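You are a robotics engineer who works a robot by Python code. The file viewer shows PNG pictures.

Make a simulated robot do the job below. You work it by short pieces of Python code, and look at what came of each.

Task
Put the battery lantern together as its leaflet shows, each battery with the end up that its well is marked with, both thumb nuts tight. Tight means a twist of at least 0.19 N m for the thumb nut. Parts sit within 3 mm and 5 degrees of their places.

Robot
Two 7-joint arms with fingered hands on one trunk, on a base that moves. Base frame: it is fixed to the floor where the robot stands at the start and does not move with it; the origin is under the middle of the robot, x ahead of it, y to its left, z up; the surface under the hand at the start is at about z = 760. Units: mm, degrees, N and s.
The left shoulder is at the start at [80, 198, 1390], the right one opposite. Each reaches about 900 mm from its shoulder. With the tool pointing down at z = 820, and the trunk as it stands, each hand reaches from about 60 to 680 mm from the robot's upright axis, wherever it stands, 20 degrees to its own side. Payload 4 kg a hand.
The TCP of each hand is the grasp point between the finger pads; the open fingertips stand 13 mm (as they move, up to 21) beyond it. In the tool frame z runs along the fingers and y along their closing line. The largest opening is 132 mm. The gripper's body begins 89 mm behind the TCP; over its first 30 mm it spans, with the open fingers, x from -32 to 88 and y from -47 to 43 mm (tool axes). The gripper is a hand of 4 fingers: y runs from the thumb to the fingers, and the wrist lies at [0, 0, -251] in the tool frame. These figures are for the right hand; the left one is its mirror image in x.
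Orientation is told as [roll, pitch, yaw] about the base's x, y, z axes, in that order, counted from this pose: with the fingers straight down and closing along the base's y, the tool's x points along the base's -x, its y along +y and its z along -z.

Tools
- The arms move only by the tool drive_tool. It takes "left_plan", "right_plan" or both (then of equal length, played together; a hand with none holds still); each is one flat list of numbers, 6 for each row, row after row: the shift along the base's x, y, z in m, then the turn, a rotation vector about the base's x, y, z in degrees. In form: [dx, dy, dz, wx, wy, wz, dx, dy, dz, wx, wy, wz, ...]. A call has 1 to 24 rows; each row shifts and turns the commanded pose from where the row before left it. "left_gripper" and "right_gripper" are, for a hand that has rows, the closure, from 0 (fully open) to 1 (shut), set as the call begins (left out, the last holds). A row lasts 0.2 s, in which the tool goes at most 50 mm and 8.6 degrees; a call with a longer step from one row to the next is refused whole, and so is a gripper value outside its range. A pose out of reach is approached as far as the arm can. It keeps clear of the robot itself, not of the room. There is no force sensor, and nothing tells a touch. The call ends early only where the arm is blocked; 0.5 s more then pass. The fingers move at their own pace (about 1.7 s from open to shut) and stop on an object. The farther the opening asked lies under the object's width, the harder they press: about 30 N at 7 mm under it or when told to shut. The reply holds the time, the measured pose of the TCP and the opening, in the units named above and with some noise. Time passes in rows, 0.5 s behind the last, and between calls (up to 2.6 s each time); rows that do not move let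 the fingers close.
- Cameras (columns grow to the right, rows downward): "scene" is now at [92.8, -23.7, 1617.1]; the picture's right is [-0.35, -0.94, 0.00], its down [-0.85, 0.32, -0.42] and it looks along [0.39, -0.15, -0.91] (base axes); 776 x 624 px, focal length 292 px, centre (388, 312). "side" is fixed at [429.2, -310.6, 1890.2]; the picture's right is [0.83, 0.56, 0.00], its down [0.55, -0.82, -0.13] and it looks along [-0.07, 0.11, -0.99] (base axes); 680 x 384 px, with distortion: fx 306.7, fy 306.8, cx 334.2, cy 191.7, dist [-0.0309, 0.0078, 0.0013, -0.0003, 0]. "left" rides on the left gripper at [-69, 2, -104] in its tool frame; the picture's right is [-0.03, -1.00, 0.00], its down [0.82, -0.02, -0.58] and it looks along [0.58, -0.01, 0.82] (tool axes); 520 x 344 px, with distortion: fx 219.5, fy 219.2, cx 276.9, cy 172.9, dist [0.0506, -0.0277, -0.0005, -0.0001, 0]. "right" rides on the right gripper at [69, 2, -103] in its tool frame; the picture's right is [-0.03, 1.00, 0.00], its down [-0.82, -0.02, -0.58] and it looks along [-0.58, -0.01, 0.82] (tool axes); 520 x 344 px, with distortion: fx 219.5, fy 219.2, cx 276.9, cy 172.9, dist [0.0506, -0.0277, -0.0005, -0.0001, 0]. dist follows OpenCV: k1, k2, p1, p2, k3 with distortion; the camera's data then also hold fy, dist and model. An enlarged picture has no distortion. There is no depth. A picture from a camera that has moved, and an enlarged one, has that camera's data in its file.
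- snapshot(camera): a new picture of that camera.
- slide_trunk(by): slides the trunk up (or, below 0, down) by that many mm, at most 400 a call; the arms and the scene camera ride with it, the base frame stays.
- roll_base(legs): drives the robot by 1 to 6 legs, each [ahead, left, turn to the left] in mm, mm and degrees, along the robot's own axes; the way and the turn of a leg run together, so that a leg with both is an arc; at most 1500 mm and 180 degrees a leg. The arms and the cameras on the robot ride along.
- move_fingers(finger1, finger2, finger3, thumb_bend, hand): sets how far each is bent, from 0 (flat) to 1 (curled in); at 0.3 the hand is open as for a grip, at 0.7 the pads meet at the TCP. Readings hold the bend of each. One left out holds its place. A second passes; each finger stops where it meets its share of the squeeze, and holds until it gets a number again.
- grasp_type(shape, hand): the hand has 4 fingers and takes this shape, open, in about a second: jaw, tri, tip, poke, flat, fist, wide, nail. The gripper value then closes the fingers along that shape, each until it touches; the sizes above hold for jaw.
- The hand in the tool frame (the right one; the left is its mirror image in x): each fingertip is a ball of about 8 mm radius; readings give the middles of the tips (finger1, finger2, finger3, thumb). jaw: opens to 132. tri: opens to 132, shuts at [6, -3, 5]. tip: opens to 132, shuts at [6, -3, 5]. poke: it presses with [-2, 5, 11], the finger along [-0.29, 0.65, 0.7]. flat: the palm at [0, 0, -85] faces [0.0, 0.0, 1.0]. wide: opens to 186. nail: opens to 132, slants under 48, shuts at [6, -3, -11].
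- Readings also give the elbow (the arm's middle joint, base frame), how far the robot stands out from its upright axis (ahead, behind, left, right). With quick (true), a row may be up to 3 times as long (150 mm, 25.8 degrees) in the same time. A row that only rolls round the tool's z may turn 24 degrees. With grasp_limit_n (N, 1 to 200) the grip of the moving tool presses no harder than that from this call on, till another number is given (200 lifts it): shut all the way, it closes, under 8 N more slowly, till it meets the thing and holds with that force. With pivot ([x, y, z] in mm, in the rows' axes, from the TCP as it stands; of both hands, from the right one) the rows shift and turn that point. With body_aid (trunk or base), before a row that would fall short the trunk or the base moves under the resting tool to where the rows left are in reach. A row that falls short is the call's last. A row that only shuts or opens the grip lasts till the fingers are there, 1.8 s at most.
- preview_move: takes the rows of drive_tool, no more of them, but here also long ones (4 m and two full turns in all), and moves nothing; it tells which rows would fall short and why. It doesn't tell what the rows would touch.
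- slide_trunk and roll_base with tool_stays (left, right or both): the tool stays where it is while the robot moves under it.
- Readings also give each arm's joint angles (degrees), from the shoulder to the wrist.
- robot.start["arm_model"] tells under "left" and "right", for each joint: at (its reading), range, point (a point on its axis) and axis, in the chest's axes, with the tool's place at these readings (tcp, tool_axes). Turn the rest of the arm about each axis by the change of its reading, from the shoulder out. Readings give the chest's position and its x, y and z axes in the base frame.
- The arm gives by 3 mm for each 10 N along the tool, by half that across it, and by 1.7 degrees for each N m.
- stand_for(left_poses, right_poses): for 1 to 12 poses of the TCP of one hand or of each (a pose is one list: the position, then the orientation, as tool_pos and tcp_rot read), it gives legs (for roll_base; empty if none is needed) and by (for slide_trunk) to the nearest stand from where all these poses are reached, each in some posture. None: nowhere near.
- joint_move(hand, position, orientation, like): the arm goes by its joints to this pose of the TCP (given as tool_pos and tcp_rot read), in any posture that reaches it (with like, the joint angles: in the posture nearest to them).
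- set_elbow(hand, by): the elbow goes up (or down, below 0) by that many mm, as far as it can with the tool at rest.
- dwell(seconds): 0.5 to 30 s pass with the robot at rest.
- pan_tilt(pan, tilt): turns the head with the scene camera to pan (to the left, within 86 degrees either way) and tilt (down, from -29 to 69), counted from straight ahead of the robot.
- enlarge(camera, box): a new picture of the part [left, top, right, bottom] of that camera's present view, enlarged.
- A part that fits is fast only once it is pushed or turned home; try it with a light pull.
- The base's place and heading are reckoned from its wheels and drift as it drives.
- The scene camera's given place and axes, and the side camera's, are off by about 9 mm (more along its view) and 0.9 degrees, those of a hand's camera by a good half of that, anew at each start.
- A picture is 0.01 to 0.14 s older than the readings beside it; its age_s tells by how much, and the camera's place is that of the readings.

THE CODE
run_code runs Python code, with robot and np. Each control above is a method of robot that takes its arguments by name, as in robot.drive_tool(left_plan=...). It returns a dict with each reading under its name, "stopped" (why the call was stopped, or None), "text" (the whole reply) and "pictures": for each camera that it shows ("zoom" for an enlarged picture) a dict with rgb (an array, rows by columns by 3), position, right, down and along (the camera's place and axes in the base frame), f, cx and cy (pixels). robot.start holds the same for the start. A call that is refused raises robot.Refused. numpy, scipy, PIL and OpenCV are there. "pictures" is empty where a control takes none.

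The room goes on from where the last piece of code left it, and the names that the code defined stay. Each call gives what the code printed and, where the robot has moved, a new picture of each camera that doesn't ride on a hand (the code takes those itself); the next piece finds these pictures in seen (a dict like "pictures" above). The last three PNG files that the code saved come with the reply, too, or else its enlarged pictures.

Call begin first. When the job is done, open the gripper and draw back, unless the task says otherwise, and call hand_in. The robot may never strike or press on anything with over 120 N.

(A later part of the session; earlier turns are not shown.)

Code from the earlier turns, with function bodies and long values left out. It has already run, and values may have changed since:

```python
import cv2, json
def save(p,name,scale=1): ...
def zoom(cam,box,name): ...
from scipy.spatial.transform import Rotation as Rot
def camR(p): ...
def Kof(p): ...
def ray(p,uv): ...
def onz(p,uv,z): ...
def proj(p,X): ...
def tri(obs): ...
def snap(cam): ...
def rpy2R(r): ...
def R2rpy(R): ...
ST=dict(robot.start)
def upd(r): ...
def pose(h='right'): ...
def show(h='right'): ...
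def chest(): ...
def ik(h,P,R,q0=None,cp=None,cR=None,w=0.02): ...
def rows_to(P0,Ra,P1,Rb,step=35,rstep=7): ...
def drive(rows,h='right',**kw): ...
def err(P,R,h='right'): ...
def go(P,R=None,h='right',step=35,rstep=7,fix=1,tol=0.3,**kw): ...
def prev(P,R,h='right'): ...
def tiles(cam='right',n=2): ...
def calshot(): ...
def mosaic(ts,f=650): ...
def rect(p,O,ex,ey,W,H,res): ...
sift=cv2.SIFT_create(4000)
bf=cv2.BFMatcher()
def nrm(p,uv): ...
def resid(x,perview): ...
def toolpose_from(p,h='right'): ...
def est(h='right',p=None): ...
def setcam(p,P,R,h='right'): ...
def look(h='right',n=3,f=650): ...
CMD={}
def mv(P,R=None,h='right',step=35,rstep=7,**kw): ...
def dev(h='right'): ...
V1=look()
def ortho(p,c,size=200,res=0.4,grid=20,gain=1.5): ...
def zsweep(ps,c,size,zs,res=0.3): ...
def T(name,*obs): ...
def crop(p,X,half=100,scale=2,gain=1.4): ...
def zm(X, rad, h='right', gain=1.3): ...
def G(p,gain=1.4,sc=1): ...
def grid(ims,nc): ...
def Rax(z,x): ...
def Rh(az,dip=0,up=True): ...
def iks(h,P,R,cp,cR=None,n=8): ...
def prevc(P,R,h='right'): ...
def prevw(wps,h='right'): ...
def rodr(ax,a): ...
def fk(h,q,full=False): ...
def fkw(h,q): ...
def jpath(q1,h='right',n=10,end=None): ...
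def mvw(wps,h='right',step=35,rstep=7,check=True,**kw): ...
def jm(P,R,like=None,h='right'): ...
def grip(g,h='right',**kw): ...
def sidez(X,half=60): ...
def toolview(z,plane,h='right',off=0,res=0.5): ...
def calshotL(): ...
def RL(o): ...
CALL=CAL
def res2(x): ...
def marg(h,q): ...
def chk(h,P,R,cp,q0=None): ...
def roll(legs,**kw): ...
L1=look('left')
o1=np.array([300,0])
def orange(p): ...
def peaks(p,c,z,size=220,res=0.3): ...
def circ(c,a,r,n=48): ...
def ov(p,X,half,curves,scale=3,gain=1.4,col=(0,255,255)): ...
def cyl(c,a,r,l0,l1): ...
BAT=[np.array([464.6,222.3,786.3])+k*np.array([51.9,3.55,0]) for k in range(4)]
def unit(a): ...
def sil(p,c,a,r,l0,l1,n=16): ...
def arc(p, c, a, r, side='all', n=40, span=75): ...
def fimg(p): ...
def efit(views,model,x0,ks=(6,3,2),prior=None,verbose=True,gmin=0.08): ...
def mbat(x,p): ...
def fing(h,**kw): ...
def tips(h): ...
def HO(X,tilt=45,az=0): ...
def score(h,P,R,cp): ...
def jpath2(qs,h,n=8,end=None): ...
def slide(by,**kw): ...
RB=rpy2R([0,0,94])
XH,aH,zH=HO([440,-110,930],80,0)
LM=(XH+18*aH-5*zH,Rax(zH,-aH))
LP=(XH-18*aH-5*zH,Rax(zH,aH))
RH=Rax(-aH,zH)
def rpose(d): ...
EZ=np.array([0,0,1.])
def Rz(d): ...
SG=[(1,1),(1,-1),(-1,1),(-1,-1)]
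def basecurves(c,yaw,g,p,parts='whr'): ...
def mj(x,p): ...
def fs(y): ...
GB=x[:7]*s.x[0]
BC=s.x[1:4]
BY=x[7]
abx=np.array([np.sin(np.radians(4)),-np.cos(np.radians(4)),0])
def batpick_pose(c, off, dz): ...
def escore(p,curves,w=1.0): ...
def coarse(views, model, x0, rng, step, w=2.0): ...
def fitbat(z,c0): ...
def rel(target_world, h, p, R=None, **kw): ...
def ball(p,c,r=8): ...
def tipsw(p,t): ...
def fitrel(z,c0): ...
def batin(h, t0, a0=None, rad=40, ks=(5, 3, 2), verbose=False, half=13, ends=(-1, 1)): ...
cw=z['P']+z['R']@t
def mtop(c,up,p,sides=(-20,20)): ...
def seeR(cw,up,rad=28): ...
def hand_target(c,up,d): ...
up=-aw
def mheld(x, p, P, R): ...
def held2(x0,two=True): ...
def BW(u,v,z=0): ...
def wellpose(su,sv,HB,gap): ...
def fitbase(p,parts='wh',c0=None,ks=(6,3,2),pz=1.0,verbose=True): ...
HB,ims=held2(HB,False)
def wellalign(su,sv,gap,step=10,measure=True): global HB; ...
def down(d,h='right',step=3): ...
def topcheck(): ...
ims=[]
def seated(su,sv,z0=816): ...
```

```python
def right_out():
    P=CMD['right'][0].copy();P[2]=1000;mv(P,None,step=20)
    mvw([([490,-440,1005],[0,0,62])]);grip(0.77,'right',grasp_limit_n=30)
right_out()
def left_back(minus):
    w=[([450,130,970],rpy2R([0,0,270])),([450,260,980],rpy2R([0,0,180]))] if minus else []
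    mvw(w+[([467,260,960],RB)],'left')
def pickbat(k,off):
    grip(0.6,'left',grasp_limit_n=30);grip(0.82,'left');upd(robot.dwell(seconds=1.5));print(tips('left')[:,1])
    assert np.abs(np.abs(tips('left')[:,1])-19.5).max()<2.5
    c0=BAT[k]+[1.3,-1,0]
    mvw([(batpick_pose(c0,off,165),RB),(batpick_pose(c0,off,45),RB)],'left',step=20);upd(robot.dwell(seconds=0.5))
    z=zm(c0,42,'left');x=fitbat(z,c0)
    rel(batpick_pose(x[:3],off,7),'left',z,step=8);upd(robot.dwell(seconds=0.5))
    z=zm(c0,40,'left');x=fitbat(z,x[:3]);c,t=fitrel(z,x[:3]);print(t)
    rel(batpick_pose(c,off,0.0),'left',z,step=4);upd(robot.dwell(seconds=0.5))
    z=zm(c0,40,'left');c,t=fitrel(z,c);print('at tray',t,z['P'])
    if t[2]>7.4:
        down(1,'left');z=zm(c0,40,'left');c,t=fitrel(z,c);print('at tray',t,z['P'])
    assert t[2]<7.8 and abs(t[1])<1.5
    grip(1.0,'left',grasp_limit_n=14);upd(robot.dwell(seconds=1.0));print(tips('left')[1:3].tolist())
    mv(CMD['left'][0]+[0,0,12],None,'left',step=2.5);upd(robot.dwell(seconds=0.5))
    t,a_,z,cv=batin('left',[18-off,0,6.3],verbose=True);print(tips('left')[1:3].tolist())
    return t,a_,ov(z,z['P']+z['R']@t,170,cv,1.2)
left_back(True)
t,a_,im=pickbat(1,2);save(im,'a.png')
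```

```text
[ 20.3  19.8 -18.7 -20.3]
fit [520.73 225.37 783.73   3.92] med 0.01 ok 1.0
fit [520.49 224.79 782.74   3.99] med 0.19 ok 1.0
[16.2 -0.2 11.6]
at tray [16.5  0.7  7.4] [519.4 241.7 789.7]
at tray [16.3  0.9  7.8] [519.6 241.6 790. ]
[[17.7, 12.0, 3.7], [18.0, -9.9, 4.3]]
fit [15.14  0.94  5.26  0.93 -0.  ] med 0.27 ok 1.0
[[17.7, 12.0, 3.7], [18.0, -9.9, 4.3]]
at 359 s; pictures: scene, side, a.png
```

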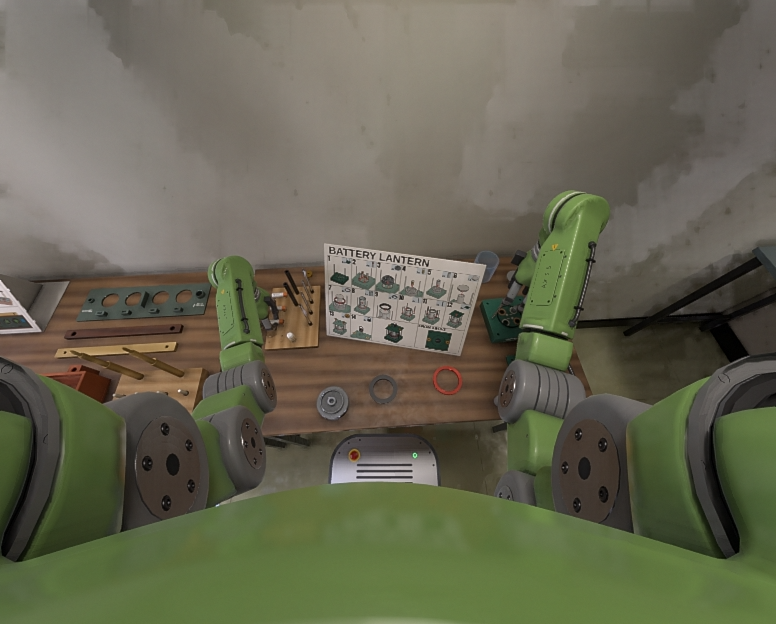

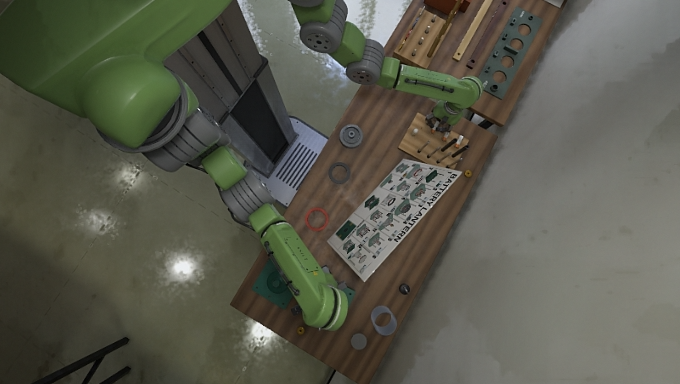

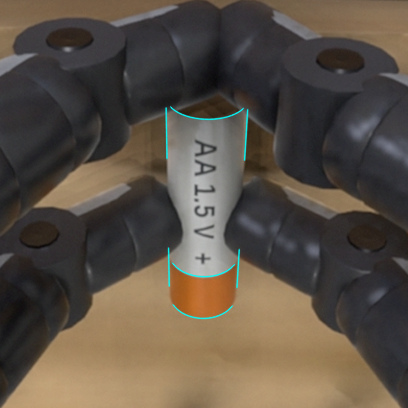

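```python
def spread():
    for i in range(6):
        fing('left',finger1=0.2,thumb_bend=0.2)
        if np.abs(tips('left')[[0,3],1]).min()>76:break
    print(tips('left').tolist())
def handover1(minus,t):
    global cw,up,pinch_off
    mv(CMD['left'][0]+[0,0,18],None,'left',step=5)
    if minus: spread()
    t,a_,z,cv=batin('left',t,verbose=True);assert abs(t[2]-6)<2.5
    w=[(CMD['left'][0]+[0,25,140],None)]
    w+=[([450,260,980],rpy2R([0,0,180])),([450,130,970],rpy2R([0,0,270])),LM] if minus else [([467,260,960],RB),LP]
    mvw(w,'left',step=20,rstep=5);upd(robot.dwell(seconds=0.5))
    t,a_,z,cv=batin('left',t,verbose=True);cw=z['P']+z['R']@t;up=z['R']@a_*(-1 if minus else 1)
    pinch_off=((z['P']+z['R']@[18,0,5])-cw)@up;print('cw',cw,up.round(3).tolist(),'pinch',pinch_off)
    mvw([([470,-270,1005],[0,-5,75]),(rpose(72),RH)],'right',step=25);upd(robot.dwell(seconds=0.5))
    c,zr=seeR(cw,up);print(c-cw);assert np.linalg.norm(c-cw)<4.5
    rel(hand_target(c,up,38),'right',zr,step=10);upd(robot.dwell(seconds=0.5))
    c,zr=seeR(cw,up);print(c-cw,zr['R'].T@(c-zr['P']));assert np.linalg.norm(c-cw)<4.5
    rel(hand_target(c,up,17.8+pinch_off),'right',zr,step=5);upd(robot.dwell(seconds=0.5))
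    c,zr=seeR(cw,up);tt=zr['R'].T@(c-zr['P']);print(c-cw,tt,zr['R'].T@up*57.3)
    i2=ov(zr,c+15*up,170,mtop(c,up,zr)+[ball(zr,b) for b in tipsw(zr,tips('right'))],1.1)
    z=zm(cw,40,'left');i3=ov(z,cw,170,[ball(z,b) for b in tipsw(zr,tips('right'))[::3]],1.1)
    return tt,np.hstack([i2,i3])
tt,im=handover1(True,t);save(im,'a.png')
```

```text
[[-18.1, 78.6, 3.3], [17.9, 12.8, 4.3], [17.7, -10.4, 5.3], [-17.3, -85.4, 0.4]]
fit [15.94  0.89  6.69  0.3  -0.08] med 0.3 ok 1.0
fit [19.06  0.16 10.41 -1.87  1.9 ] med 0.63 ok 0.45
cw [ 441.5 -115.4  931.1] [0.029, -0.207, 0.978] pinch 0.8725041510510889
[ 0.6 -0.1  0.1]
[ 0.1 -0.3  0. ] [16.9  1.3 43.9]
[ 0.  -0.6  0.3] [17.   1.5 23.4] [  2.   -2.  -57.2]
at 386 s; pictures: scene, side, a.png
```

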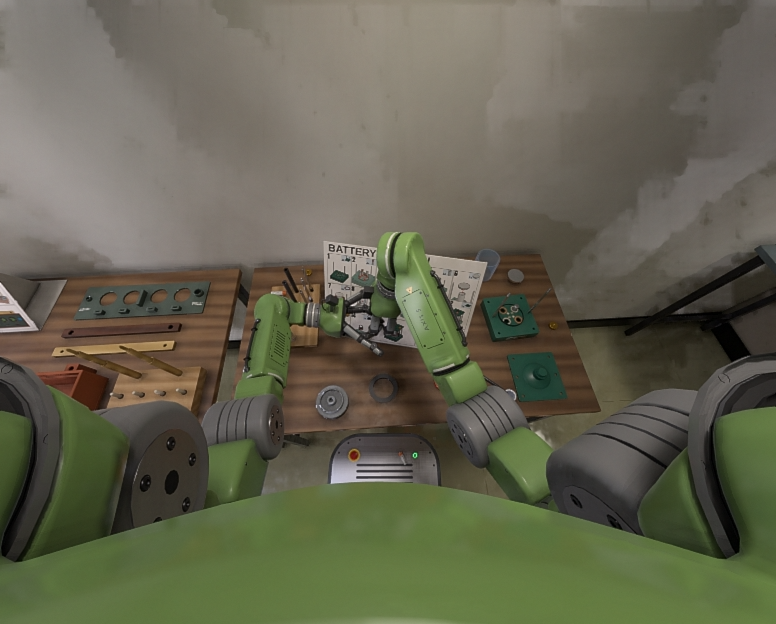

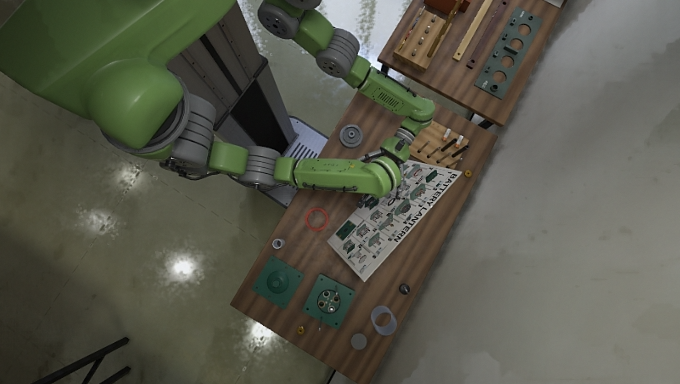

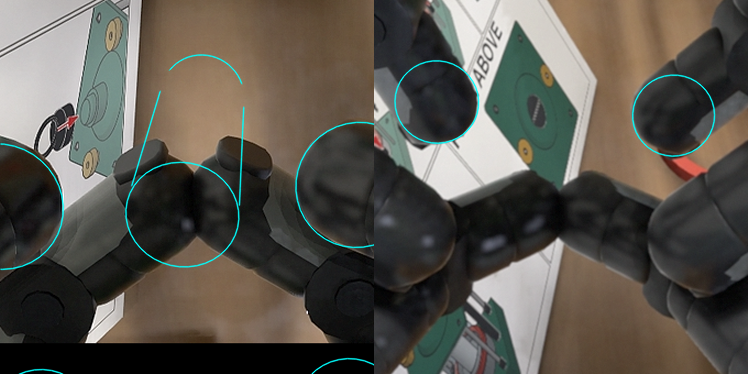

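```python
Sn=snap('scene');b=robot.enlarge(camera='scene',box=[365,425,445,489])['pictures']['zoom']
save(G(b,1.1),'a.png',0.7)
print(tips('left').tolist())
D0=robot.start['pictures']['side'];Dn=snap('side')
save(np.hstack([G(D0['rgb'][90:260,280:480],1.2,2.5),G(Dn['rgb'][90:260,280:480],1.2,2.5)]),'b.png')
for zz in(150,200,250):print(onz(Sn,(402,457),zz))
```

```text
[[-17.5, 84.3, -0.4], [18.1, 6.4, 3.0], [18.0, -5.1, 3.1], [-17.4, -89.8, -1.8]]
[ 161.2 -177.4  150. ]
[ 159.7 -175.3  200. ]
[ 158.3 -173.1  250. ]
at 386 s; pictures: a.png, b.png
```

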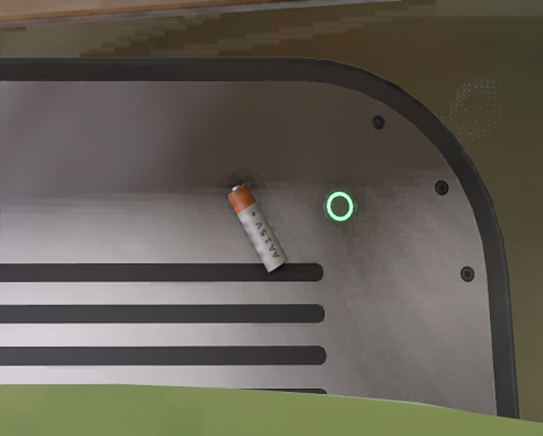

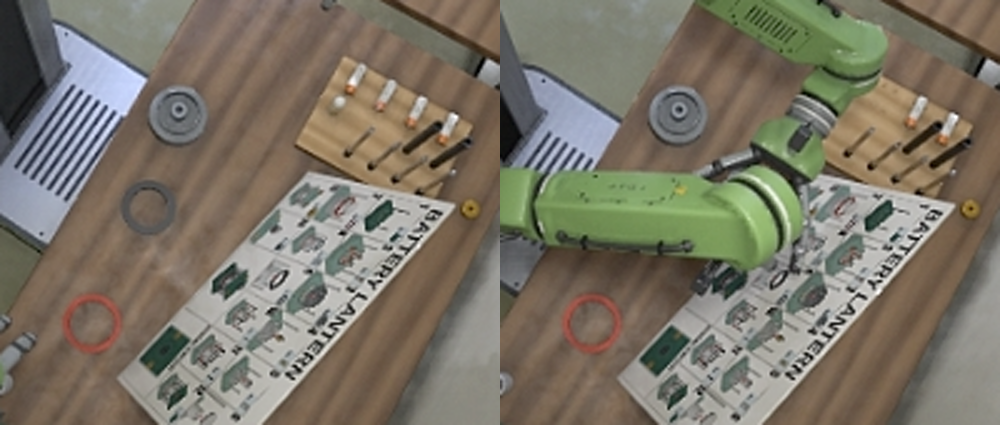

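```python
for zz in(200,250,300,350):
    A_=onz(b,np.array([238,189])/0.7,zz);B_=onz(b,np.array([276,268])/0.7,zz);print(zz,A_,B_,np.linalg.norm(A_-B_),np.degrees(np.arctan2(*(A_-B_)[1::-1])))
mvw([(rpose(80),RH),([470,-270,1005],[0,-5,75]),([490,-440,1005],[0,0,62])],'right',step=20)
left_back(True);grip(0.6,'left',grasp_limit_n=30)
for cz in(1100,1000,900):
    for h,R,q0 in(('right',rpy2R([0,0,26]),[-60,-20,20,40,140,60,80]),('left',rpy2R([0,0,206]),[-70,-20,20,40,40,-60,0])):
        q,e=ik(h,[141,-61,250],R,q0,np.array([0,0,cz]),np.eye(3),w=0.003);print(cz,h,q.round(),round(e),(fk(h,q,True)[2][2:4]+[0,0,cz]).round().tolist())
```

```text
200 [ 176.5 -167.2  200. ] [ 131.8 -190.2  200. ] 50.34452005458292 27.217308599528636
250 [ 174.5 -165.3  250. ] [ 131.4 -187.5  250. ] 48.55544684724167 27.21730859952864
300 [ 172.5 -163.4  300. ] [ 130.9 -184.8  300. ] 46.76637363990043 27.217308599528597
350 [ 170.5 -161.6  350. ] [ 130.5 -182.1  350. ] 44.97730043255915 27.217308599528618
1100 right [-72.  -3. -12.  56. 162.  48. 127.] 20 [[76.0, -206.0, 933.0], [73.0, -215.0, 761.0]]
1100 left [-77.  24. -12.  19.   9. -35.  21.] 8 [[95.0, 132.0, 946.0], [111.0, 65.0, 789.0]]
1000 right [-66. -37.  30.  65. 162.  68. 111.] 0 [[37.0, -290.0, 867.0], [43.0, -278.0, 696.0]]
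1000 left [-77. -18.  32.  47.  20. -70.  32.] 0 [[67.0, 250.0, 841.0], [84.0, 178.0, 685.0]]
900 right [-66. -52.  40.  85. 155.  87. 104.] 0 [[24.0, -318.0, 797.0], [25.0, -317.0, 625.0]]
900 left [-77. -35.  49.  62.  27. -91.  40.] 0 [[56.0, 292.0, 763.0], [74.0, 219.0, 608.0]]
at 402 s; pictures: scene, side
```

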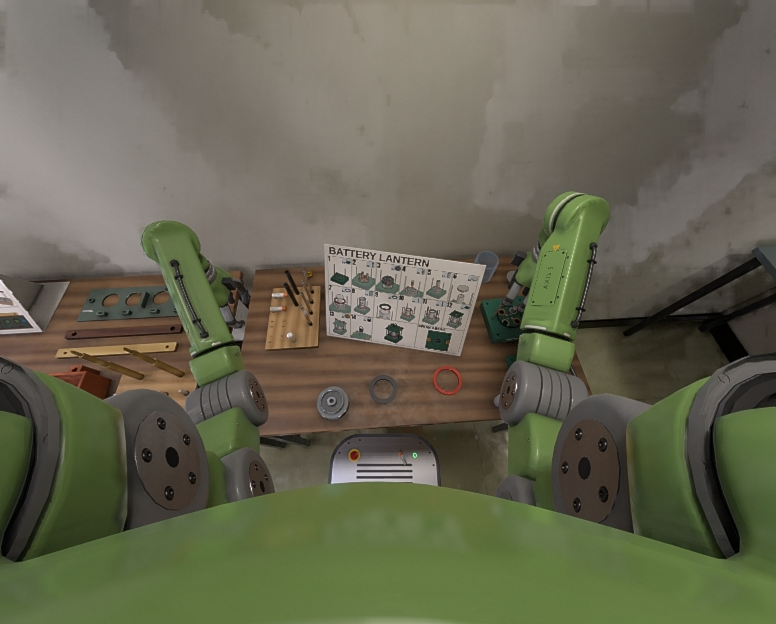

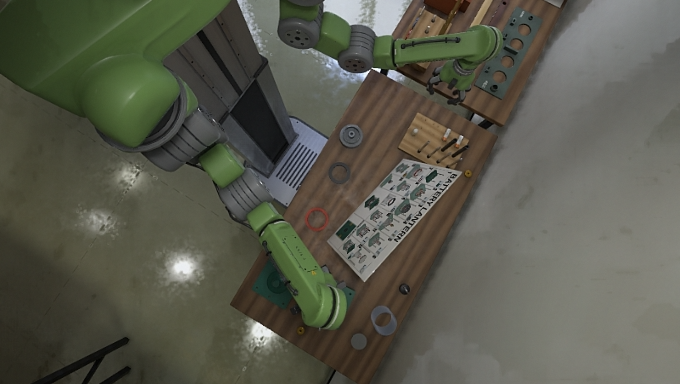

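```python
upd(robot.grasp_type(shape='nail',hand='left'))
mvw([LP],'left');mvw([([470,-270,1005],[0,-5,75]),(rpose(72),RH)],'right',step=25);grip(0.0,'right')
def lview(res=0.2):
    P,R=est('left');z=zm(P+R@[18,0,-15],58,'right')
    im,_,_=rect(z,P+R@[18,-60,20],R[:,1],-R[:,2],120,80,res);im=G(im,1.8).copy()
    for zz in range(-50,21,10):
        v=int((20-zz)/res);cv2.putText(im,str(zz),(0,v+4),0,0.35,(255,255,0),1)
        for yy in range(-50,51,10):cv2.circle(im,(int((yy+60)/res),v),1,(255,255,0),-1)
    return im
ims=[]
for g in(0.82,0.92):
    grip(g,'left');upd(robot.dwell(seconds=2));print(ST['left_opening'],tips('left').tolist());ims.append(lview())
upd(robot.grasp_type(shape='tip',hand='left'));grip(0.92,'left');upd(robot.dwell(seconds=2));print(ST['left_opening'],tips('left').tolist());ims.append(lview())
upd(robot.grasp_type(shape='jaw',hand='left'));grip(0.92,'left');upd(robot.dwell(seconds=2));print(ST['left_opening'],tips('left').tolist());ims.append(lview())
save(grid(ims,2),'a.png')
```

```text
23.2 [[-17.6, 20.3, -10.7], [18.0, 19.1, -11.6], [18.3, -19.6, -10.8], [-18.1, -20.5, -9.2]]
10.1 [[-17.8, 12.8, -10.7], [18.2, 13.2, -11.3], [18.1, -13.4, -10.6], [-18.4, -13.1, -10.6]]
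10.9 [[-18.4, 12.8, 5.5], [18.6, 13.3, 4.9], [18.1, -13.1, 4.9], [-18.0, -13.0, 5.4]]
10.6 [[-17.5, 12.6, 5.4], [19.1, 12.8, 5.3], [18.3, -13.3, 4.7], [-18.1, -14.3, 4.9]]
at 430 s; pictures: scene, side, a.png
```

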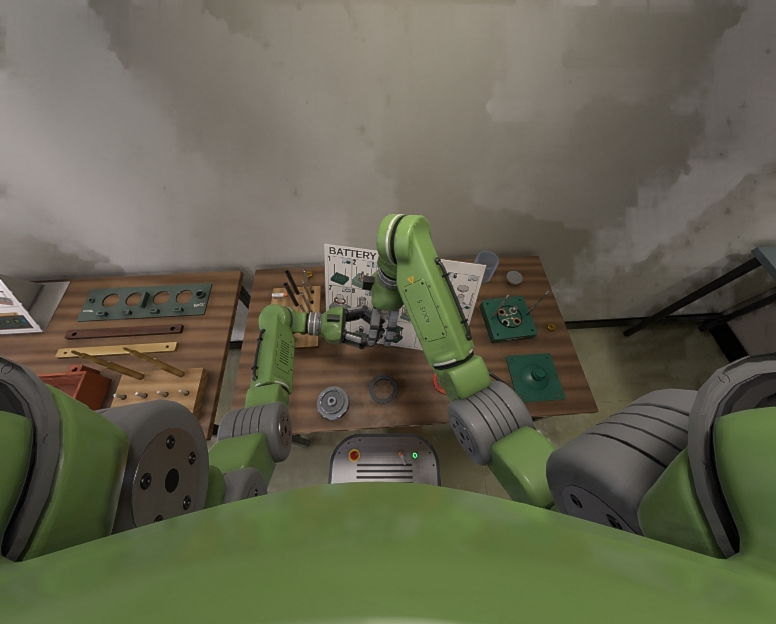

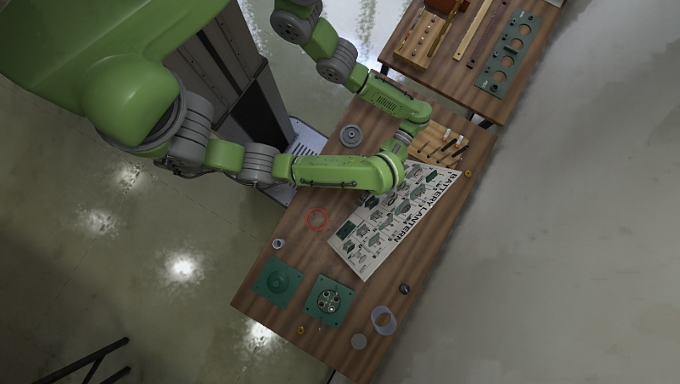

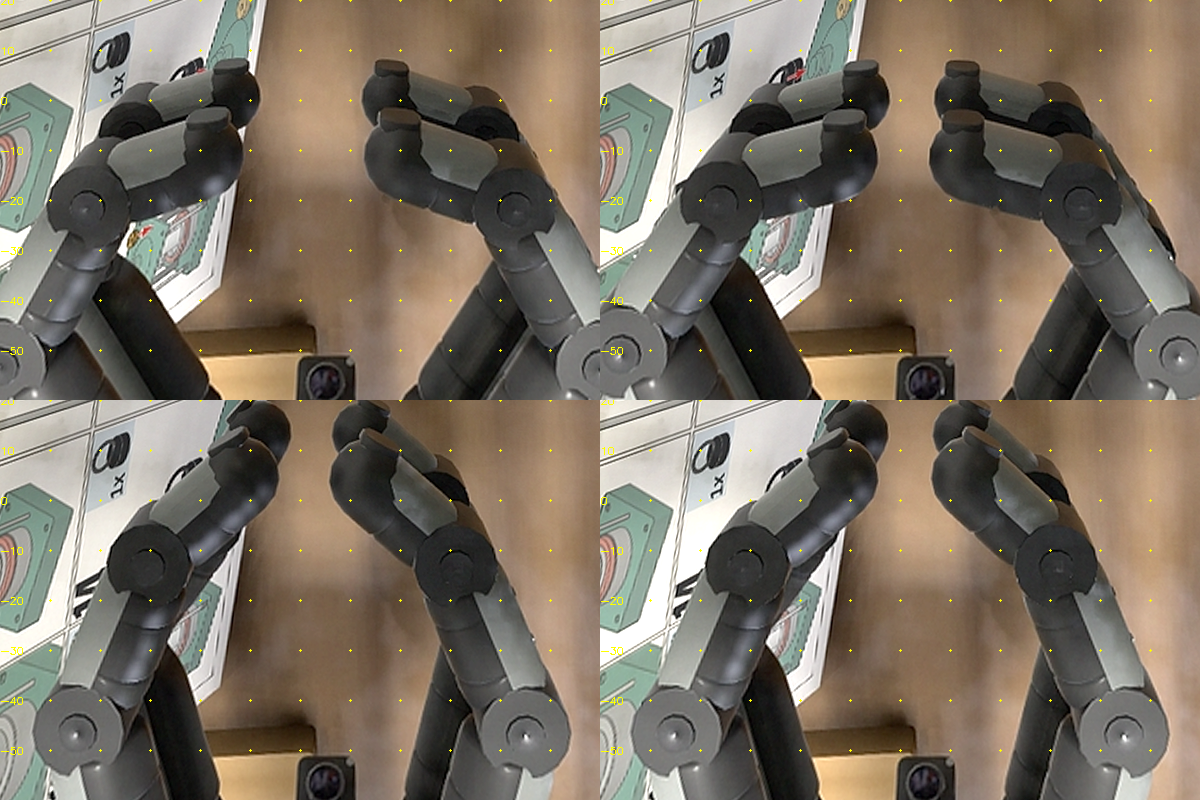

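```python
mvw([(rpose(80),RH),([470,-270,1005],[0,-5,75]),([490,-440,1005],[0,0,62])],'right',step=20);grip(0.77,'right')
left_back(False);upd(robot.grasp_type(shape='nail',hand='left'))
def pickbat_nail(k,off,side=0):
    grip(0.7,'left',grasp_limit_n=30);grip(0.845,'left');upd(robot.dwell(seconds=2));print(tips('left').tolist())
    assert np.abs(np.abs(tips('left')[:,1])-18.2).max()<2.5
    c0=BAT[k]+[1.8,-1,0];ey_=RB[:,1]
    def pp(c,dz): return c+(off-18)*abx+np.array([0,0,-9.7+dz])+side*ey_
    mvw([(pp(c0,185),RB),(pp(c0,50),RB)],'left',step=20);upd(robot.dwell(seconds=0.5))
    z=zm(c0,42,'left');x=fitbat(z,c0)
    rel(pp(x[:3],12),'left',z,step=8);upd(robot.dwell(seconds=0.5))
    z=zm(c0,40,'left');x=fitbat(z,x[:3]);c,t=fitrel(z,x[:3]);print(t)
    rel(pp(c,-1.2),'left',z,step=4);upd(robot.dwell(seconds=0.5))
    z=zm(c0,40,'left');c,t=fitrel(z,c);print('at tray',t,z['P'],CMD['left'][0],tips('left').tolist())
    return c,t,z
c,t,z=pickbat_nail(2,-3,1.2);save(G(z),'a.png')
```

```text
[[-17.8, 17.8, -11.5], [18.2, 18.0, -11.4], [17.5, -18.0, -9.9], [-18.5, -17.5, -11.5]]
fit [571.67 229.67 783.37   3.9 ] med 0.16 ok 1.0
fit [572.28 228.21 781.98   3.98] med 0.2 ok 1.0
[20.6 -1.7  3.8]
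at tray [ 21.4  -0.7 -10. ] [570.2 250.5 772.3] [568.5 248.5 768.5] [[-17.8, 17.8, -11.5], [18.2, 18.0, -11.4], [17.5, -18.0, -9.9], [-17.7, -17.5, -10.1]]
at 454 s; pictures: scene, side, a.png
```

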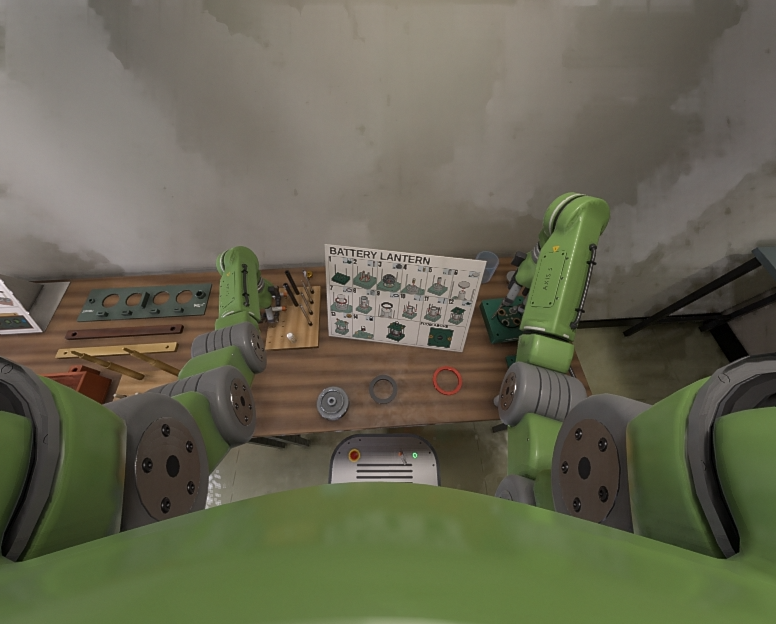

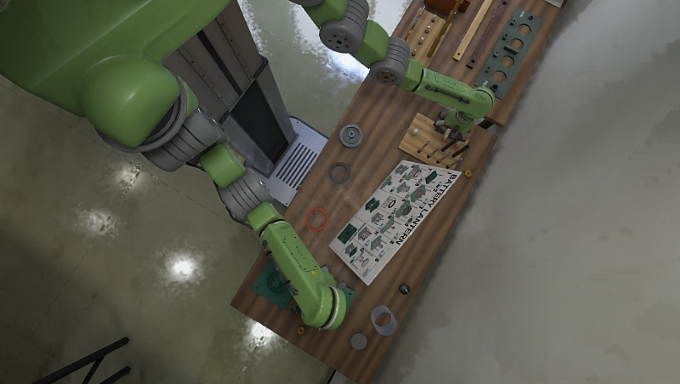

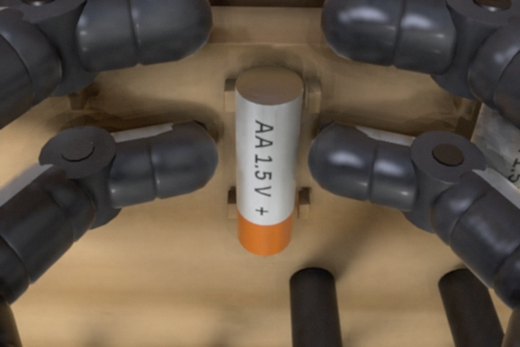

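```python
Dn=snap('side')
A_=G(D0['rgb'][140:300,310:480],1.2,3);B_=G(Dn['rgb'][140:300,310:480],1.2,3);save(np.hstack([A_,B_]),'a.png')
g0=cv2.cvtColor(A_,cv2.COLOR_RGB2GRAY);g1=cv2.cvtColor(B_,cv2.COLOR_RGB2GRAY)
mask=np.zeros_like(g0);cv2.fillPoly(mask,[((np.array([(403,162),(458,175),(365,277),(331,241)])-[310,140])*3).astype(np.int32)],1)
k0,d0=sift.detectAndCompute(g0,mask);k1,d1=sift.detectAndCompute(g1,None)
ms=[m for m,n in bf.knnMatch(d0,d1,k=2) if m.distance<0.7*n.distance]
Hh,inl=cv2.findHomography(np.array([k0[m.queryIdx].pt for m in ms]),np.array([k1[m.trainIdx].pt for m in ms]),cv2.RANSAC,2)
for nm,uv,zz in(('BL',(403,159),762),('BR',(327,241),762),('TR',(365,281),1010),('TL',(462,173),1010)):
    q=cv2.perspectiveTransform(((np.array([[uv]],float)-[310,140])*3),Hh)[0,0]/3+[310,140];print(nm,onz(Dn,q,zz)-onz(D0,uv,zz))
```

```text
BL [-1.  -6.4  0. ]
BR [13.3 -8.7  0. ]
TR [14.1 -3.8  0. ]
TL [-0.3 -1.4  0. ]
at 454 s; pictures: a.png
```

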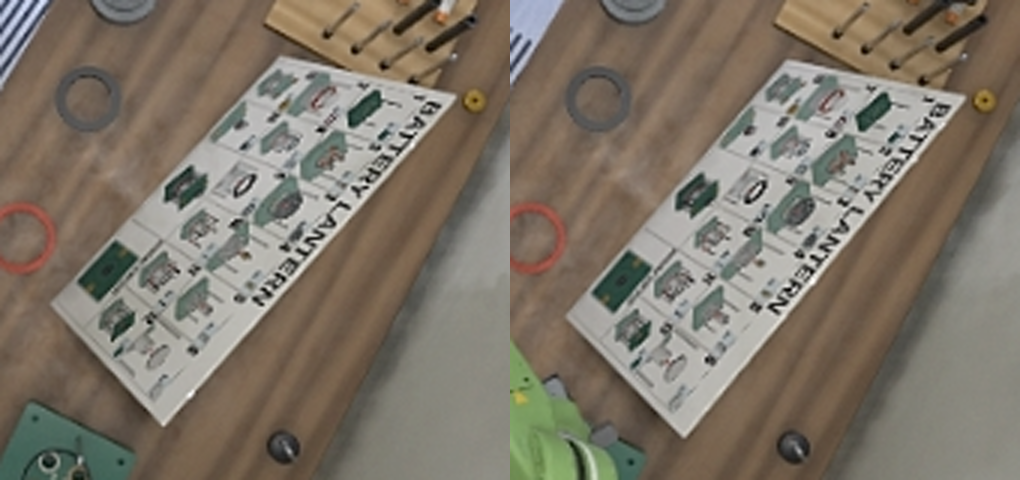

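```python
from scipy.spatial import ConvexHull
bl=onz(L1,o1+(187,471),762);br=onz(V1,(1106,369),762);print(bl,br,onz(L1,o1+(141,110),765),T('TL',(CALL[7]['v'],(977,728)),(CALL[1]['v'],(1120,980)))[:0] if False else '')
LEAF=np.array([[492,66,760],[436,-360,760],[640,48,1013],[655,48,1013],[583,-380,1013],[600,-380,1013],bl+[5,0,0],br+[20,-5,0]])
LH=ConvexHull(LEAF).equations
def segd(X,a,b):
    a=np.array(a,float);b=np.array(b,float);t=np.clip((X-a)@(b-a)/((b-a)@(b-a)),0,1);return np.linalg.norm(X-a-t[:,None]*(b-a),axis=1)
CAPS={'post%d'%i:([515+39.7*i,123+2.8*i,777],[515+39.7*i,123+2.8*i,905],4.5) for i in range(4)}
CAPS.update({'sl0':([589,174.5,777],[589,174.5,893],7),'sl1':([633.5,177.5,777],[633.5,177.5,893],7),'led':([465,166,777],[465,166,810],9.5),'globe':([722,-471,790],[722,-471,820],36),'tube':([295,-445,770],[295,-445,815],16)})
def handpts(h,tp=None):
    tp=tips(h) if tp is None else tp;sx=1 if h=='right' else -1;o=[]
    for t in tp:
        s=np.sign(t[1]) if abs(t[1])>1 else 1;y=abs(t[1]);f=np.clip((y-13)/61,0,1.4);nail=np.clip((5-t[2])/16,0,1) if y<40 else 0
        dip=np.array([t[0],s*(y+17-19*f+6*nail),-13-5*f-8*nail]);pip=np.array([t[0],s*(45+14*f+10*nail),-46-5*f-4*nail]);mcp=np.array([t[0],s*30,-85])
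        for a,b in((t,dip),(dip,pip),(pip,mcp)):
            for k in np.linspace(0,1,5)[:-1]:o.append(np.r_[a+(b-a)*k,9])
    for x in(-22,0,22):
        for y in(-36,-18,0,18,36):
            for z in(-95,-112,-130):o.append([x,y,z,11])
    for x in(42,54,66,78):
        for z in(-98,-112):o.append([sx*x,0,z,11])
    for z in(-107,-119):o.append([-sx*41,0,z,11])
    for z,r in((-155,33),(-185,36),(-215,42),(-251,56)):o.append([0,0,z,r])
    return np.array(o,float)
def clear(h,P,R,hp,extra=None):
    X=P+hp[:,:3]@R.T;r=hp[:,3];d={}
    d['leaflet']=((X@LH[:,:3].T+LH[:,3]).max(1)-r).min()
    d['wall']=(765-0.068*(X[:,1]-325)-X[:,0]-r).min()
    on=(X[:,0]+r>195-0.068*(X[:,1]-310))&(X[:,1]>-760)&(X[:,2]+r>690)
    d['table']=(X[on,2]-r[on]-761).min() if on.any() else 99
    caps=dict(CAPS)
    for sv in(1,-1):caps['rod%+d'%sv]=(BW(0,sv*GB[5]),BW(0,sv*GB[5],138),3)
    for k,(a,b,rr) in caps.items():d[k]=(segd(X,a,b)-r-rr).min()
    return d
def pathclear(wps,h,held=None,tp=None):
    hp=handpts(h,tp)
    if held is not None:hp=np.vstack([hp,held])
    p,Rr=CMD[h];out={}
    for P,R in wps:
        if R is None:R=Rr
        if np.array(R).shape==(3,):R=rpy2R(R)
        P=np.array(P,float);w=Rot.from_matrix(R@Rr.T).as_rotvec();n=int(max(1,np.linalg.norm(P-p)/8,np.linalg.norm(w)*57.3/3))
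        for s in np.linspace(0,1,n+1)[1:]:
            for k,v in clear(h,p+(P-p)*s,Rot.from_rotvec(w*s).as_matrix()@Rr,hp).items():out[k]=min(out.get(k,999),v)
        p,Rr=P,R
    return out
mvw0=mvw
HELD={'left':None,'right':None}
def mvw(wps,h='right',ok=(),margin=12,**kw):
    d=pathclear(wps,h,HELD[h]);bad={k:round(v,1) for k,v in d.items() if v<margin and not any(k.startswith(o) for o in ok)}
    if bad: raise RuntimeError('too near: '+str(bad))
    return mvw0(wps,h,**kw)
print({k:round(v) for k,v in clear('left',*est('left'),handpts('left')).items() if v<40})
mv(CMD['left'][0]+[0,0,0.8],None,'left')
grip(1.0,'left',grasp_limit_n=7);upd(robot.dwell(seconds=1.5));print(tips('left').tolist())
mv(CMD['left'][0]+[0,0,9],None,'left',step=3);t=np.array([21,0,-10.])
for i in range(4):
    upd(robot.dwell(seconds=0.5 if i==0 else 8));t,a_,z,cv=batin('left',t,verbose=True);print(tips('left')[1:3].tolist())
save(ov(z,z['P']+z['R']@t,170,cv,1.2),'a.png')
```

```text
[673.4  36.4 762. ] [ 607.5 -382.5  762. ] [483.7  68.8 765. ] 
{'table': 12, 'sl0': 21}
[[-18.1, 5.2, -11.6], [18.1, 12.1, -11.3], [17.9, -13.6, -10.7], [-18.2, -6.6, -11.9]]
fit [ 20.4   -0.79 -11.29   1.54   0.16] med 0.24 ok 0.98
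[[18.1, 12.1, -11.3], [17.9, -13.6, -10.7]]
fit [ 20.53  -0.78 -11.18   1.45   0.17] med 0.27 ok 0.98
[[18.1, 12.1, -11.3], [17.9, -13.6, -10.7]]
fit [ 20.67  -0.78 -11.08   1.41   0.17] med 0.25 ok 0.98
[[18.1, 12.1, -11.3], [17.9, -13.6, -10.7]]
fit [ 20.59  -0.78 -11.14   1.46   0.15] med 0.23 ok 0.98
[[18.1, 12.1, -11.3], [17.9, -13.6, -10.7]]
at 483 s; pictures: scene, side, a.png
```

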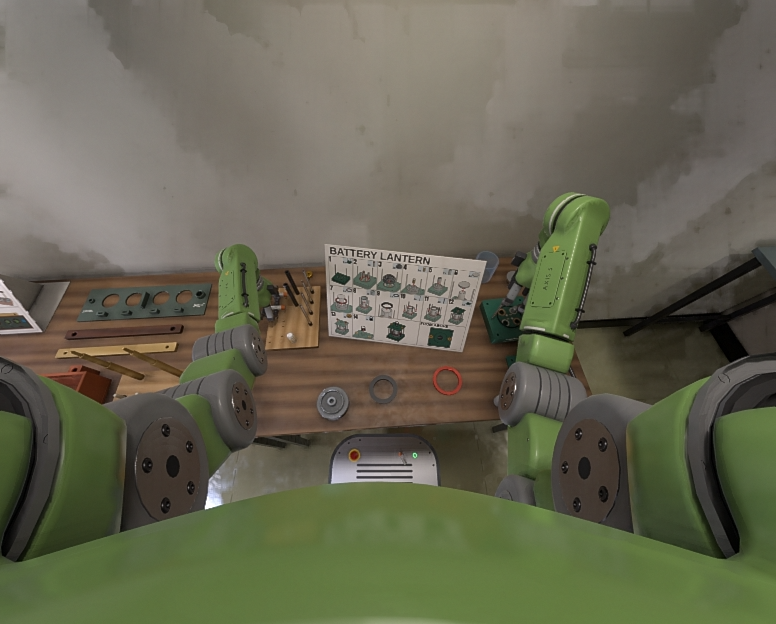

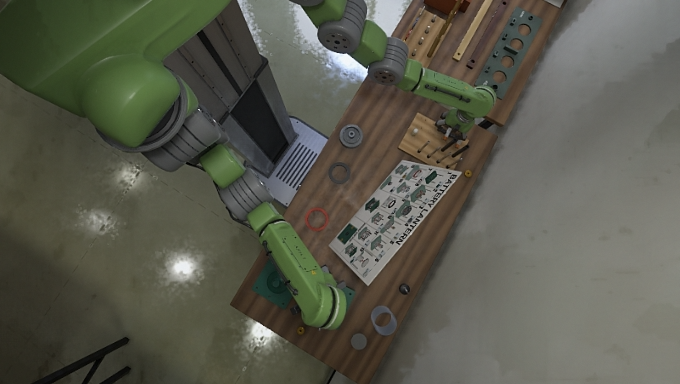

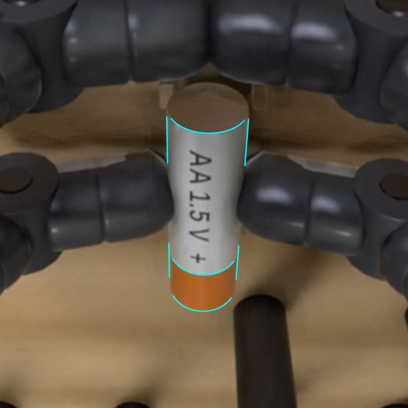

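```python
LPn=(XH-18*aH+11*zH,Rax(zH,aH));LMn=(XH+18*aH+11*zH,Rax(zH,-aH))
def heldL(t):
    g=tips('left')[1,1]-tips('left')[2,1];assert g>20,'lost'
    t,a_,z,cv=batin('left',t,verbose=True);return t,a_,z
def handover1(minus,t,pre=None):
    global cw,up,pinch_off
    if pre is None: pre=[(CMD['left'][0]+[0,0,20],None),(CMD['left'][0]+[0,25,160],None)]
    if pre: mvw(pre,'left',ok=('table',),step=12)
    t,a_,z=heldL(t)
    w=[([450,260,980],rpy2R([0,0,180])),([450,130,970],rpy2R([0,0,270])),LMn] if minus else [([467,260,960],RB),LPn]
    for ww in w:
        mvw([ww],'left',step=15,rstep=4);t,a_,z=heldL(t)
    upd(robot.dwell(seconds=0.5));t,a_,z=heldL(t)
    cw=z['P']+z['R']@t;up=z['R']@a_*(-1 if minus else 1)
    pinch_off=((z['P']+z['R']@[18,0,-11])-cw)@up;print('cw',cw,up.round(3).tolist(),'pinch',pinch_off)
    mvw([([470,-270,1005],[0,-5,75]),(rpose(72),RH)],'right',step=25);upd(robot.dwell(seconds=0.5))
    c,zr=seeR(cw,up);print(c-cw);assert np.linalg.norm(c-cw)<4.5
    rel(hand_target(c,up,40),'right',zr,step=10);upd(robot.dwell(seconds=0.5))
    c,zr=seeR(cw,up);print(c-cw,zr['R'].T@(c-zr['P']));assert np.linalg.norm(c-cw)<4.5
    rel(hand_target(c,up,18.3+pinch_off),'right',zr,step=5);upd(robot.dwell(seconds=0.5))
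    c,zr=seeR(cw,up);tt=zr['R'].T@(c-zr['P']);print(c-cw,tt,zr['R'].T@up*57.3)
    i2=ov(zr,c+15*up,170,mtop(c,up,zr)+[ball(zr,b) for b in tipsw(zr,tips('right'))],1.1)
    z=zm(cw,40,'left');i3=ov(z,cw,170,[ball(z,b) for b in tipsw(zr,tips('right'))[::3]],1.1)
    return tt,np.hstack([i2,i3])
tt,im=handover1(False,t);save(im,'a.png')
```

```text
fit [ 19.05  -0.78 -12.52   2.27   0.25] med 0.2 ok 0.98
fit [ 21.04  -0.83 -10.66   1.42   0.3 ] med 0.28 ok 0.98
fit [ 19.76  -0.8  -11.72   2.06   0.2 ] med 0.23 ok 0.99
fit [ 19.23  -0.76 -12.19   2.36   0.21] med 0.22 ok 0.99
cw [ 443.3 -107.   935.4] [-0.002, -0.213, 0.977] pinch -1.1796239098623598
[-1.3 -2.9  5.5]
Traceback (most recent call last):
  File "code72", line 26, in <module>
    tt,im=handover1(False,t);save(im,'a.png')
          ~~~~~~~~~^^^^^^^^^
  File "code72", line 18, in handover1
    c,zr=seeR(cw,up);print(c-cw);assert np.linalg.norm(c-cw)<4.5
                                        ^^^^^^^^^^^^^^^^^^^^^^^^
AssertionError
at 499 s; pictures: scene, side, 1025_zoom.png, 1029_zoom.png, 1034_zoom.png
```

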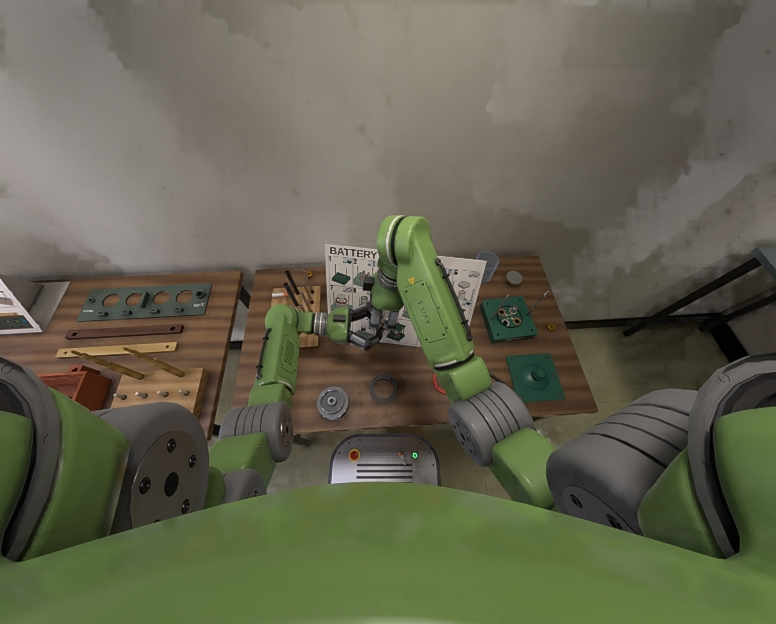

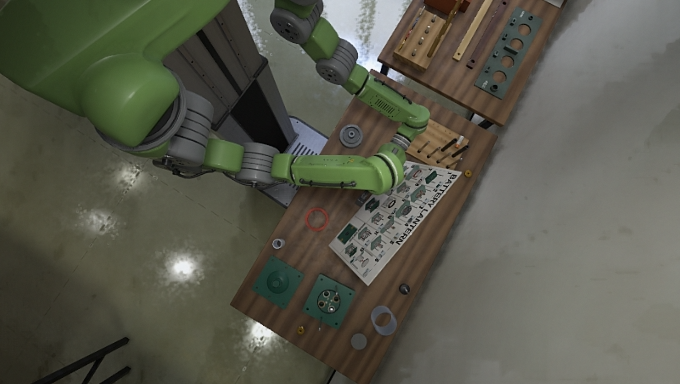

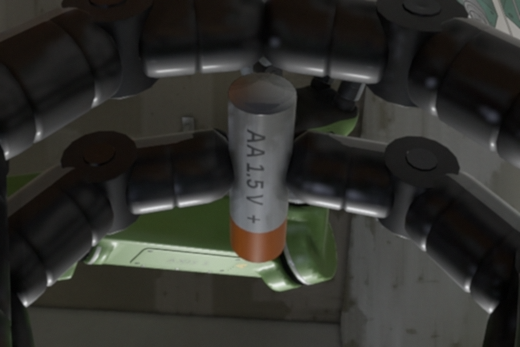

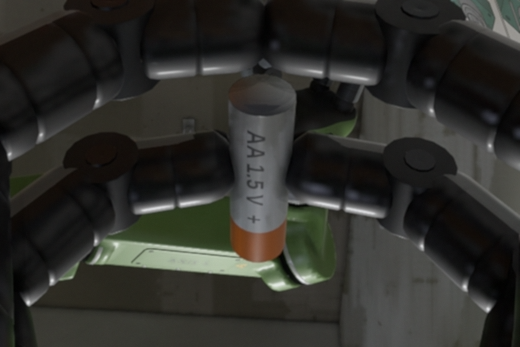

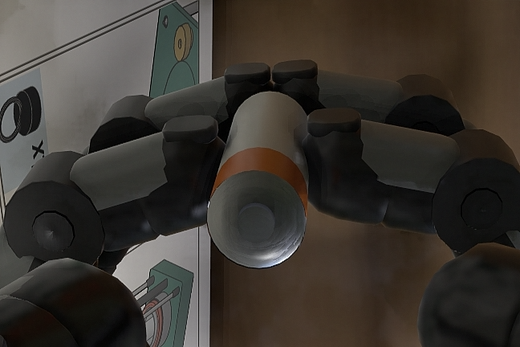

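```python
def joint(t0,sgn,a0=(1,0,0.025),ks=(8,4,2)):
    P,R=est('left');c0=P+R@np.array(t0);zl=zm(c0,40,'left');zr=zm(c0,30,'right');zl['h']='left';zr['h']='right'
    a0=unit(a0)
    def geo(x): return zl['P']+zl['R']@x[:3],zl['R']@unit(a0+np.radians([0,x[3],x[4]]))
    def m(x,p):
        c,a=geo(x)
        if p['h']=='left': return sil(p,c,a,7.04,-22,-9,8)+sil(p,c,a,7.04,9,22,8)+[arc(p,c+a*e,a,7.04,'near',span=60) for e in(-24.1,12.2,24.1)]
        c=c+x[5:8];return [circ(c+sgn*a*24.1,a,7.04,40),arc(p,c+a*12.2,a,7.04,'near',span=60),arc(p,c-sgn*a*24.1,a,7.04,'near',span=50)]+sil(p,c,sgn*a,7.04,-22,-12,6)
    x=np.r_[t0,0,0,0,0,0];x=coarse([zr],m,x,{5:2,6:2},0.5)
    x0=x.copy();x0[5:]=0
    def mm(y,p): return m(y,p)
    # prior is centred on the start value, so restart about zero offset after the first pass
    x=efit([zl,zr],mm,x,ks=ks[:2],prior=[.5,2,.5,3,3,1,1,1],verbose=False)
    c,a=geo(x);print('joint',np.array2string(x,precision=2))
    return x[:3],c+x[5:8],sgn*a,zr,np.hstack([ov(p,c,170,m(x,p),1.1) for p in(zl,zr)])
t,c,up,zr,im=joint([20.7,-0.8,-11],1);print(c,up.round(3).tolist());save(im,'a.png')
```

```text
joint [ 20.85  -0.82 -10.81  -0.15  -0.18   0.07   0.08  -0.06]
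[ 442.3 -107.7  936.7] [-0.004, -0.194, 0.981]
at 499 s; pictures: a.png
```

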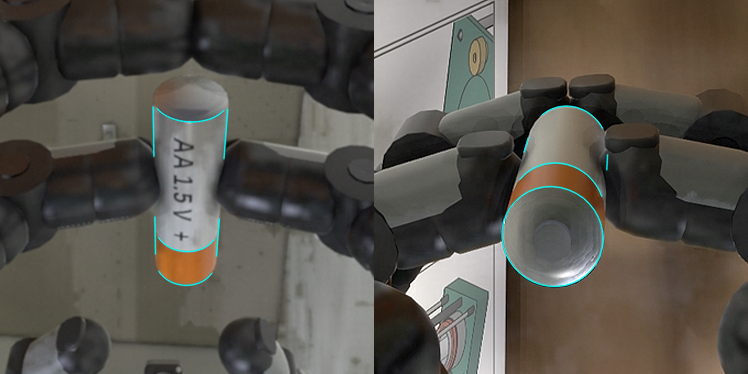

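```python
def handover2(t,sgn):
    t,c,up,zr,im=joint(t,sgn);po=(18-t[0])*sgn
    rel(hand_target(c,up,38),'right',zr,step=10);upd(robot.dwell(seconds=0.5))
    t,c,up,zr,im=joint(t,sgn)
    rel(hand_target(c,up,18.3+po),'right',zr,step=5);upd(robot.dwell(seconds=0.5))
    t,c,up,zr,im=joint(t,sgn);tt=zr['R'].T@(c+up*(18.3+po)-zr['P']);print('pinch point in right tool',tt)
    if abs(tt[0]-18)>0.45 or abs(tt[1])>0.8:
        rel(hand_target(c,up,18.3+po),'right',zr,step=5);upd(robot.dwell(seconds=0.5))
        t,c,up,zr,im=joint(t,sgn);tt=zr['R'].T@(c+up*(18.3+po)-zr['P']);print('pinch point in right tool',tt)
    assert abs(tt[0]-18)<0.8 and abs(tt[1])<1.3 and abs(tt[2]-5)<1.5
    ut=zr['R'].T@up;hb=np.r_[zr['R'].T@(c-zr['P']),np.degrees(ut[:2])]
    grip(1.0,'right',grasp_limit_n=7);upd(robot.dwell(seconds=1));print(tips('right').tolist())
    grip(1.0,'right',grasp_limit_n=10);upd(robot.dwell(seconds=0.5));print(tips('right').tolist())
    g=tips('right')[0,1]-tips('right')[3,1];assert 22<g<29
    return hb,im
HB,im=handover2(t,1);print(HB)
zr=zm(CMD['right'][0]+CMD['right'][1]@HB[:3],25);save(np.hstack([im[:347],G(zr)]),'a.png')
```

```text
joint [ 21.    -0.82 -10.68  -0.16  -0.19   0.08   0.25  -0.23]
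joint [ 21.15  -0.83 -10.54  -0.16  -0.24  -0.27  -0.32  -1.06]
joint [ 21.18  -0.85 -10.47  -0.2   -0.13   0.1   -0.4   -1.17]
pinch point in right tool [17.7  0.4  4.4]
[[18.2, 14.1, 4.5], [-18.1, 5.1, 4.1], [-17.9, -6.0, 3.4], [18.1, -11.2, 4.9]]
[[18.2, 14.1, 4.5], [-18.1, 5.1, 4.1], [-17.9, -6.0, 3.4], [18.1, -11.2, 4.9]]
[17.4  0.4 19.7  1.2 -0. ]
at 506 s; pictures: scene, side, a.png
```

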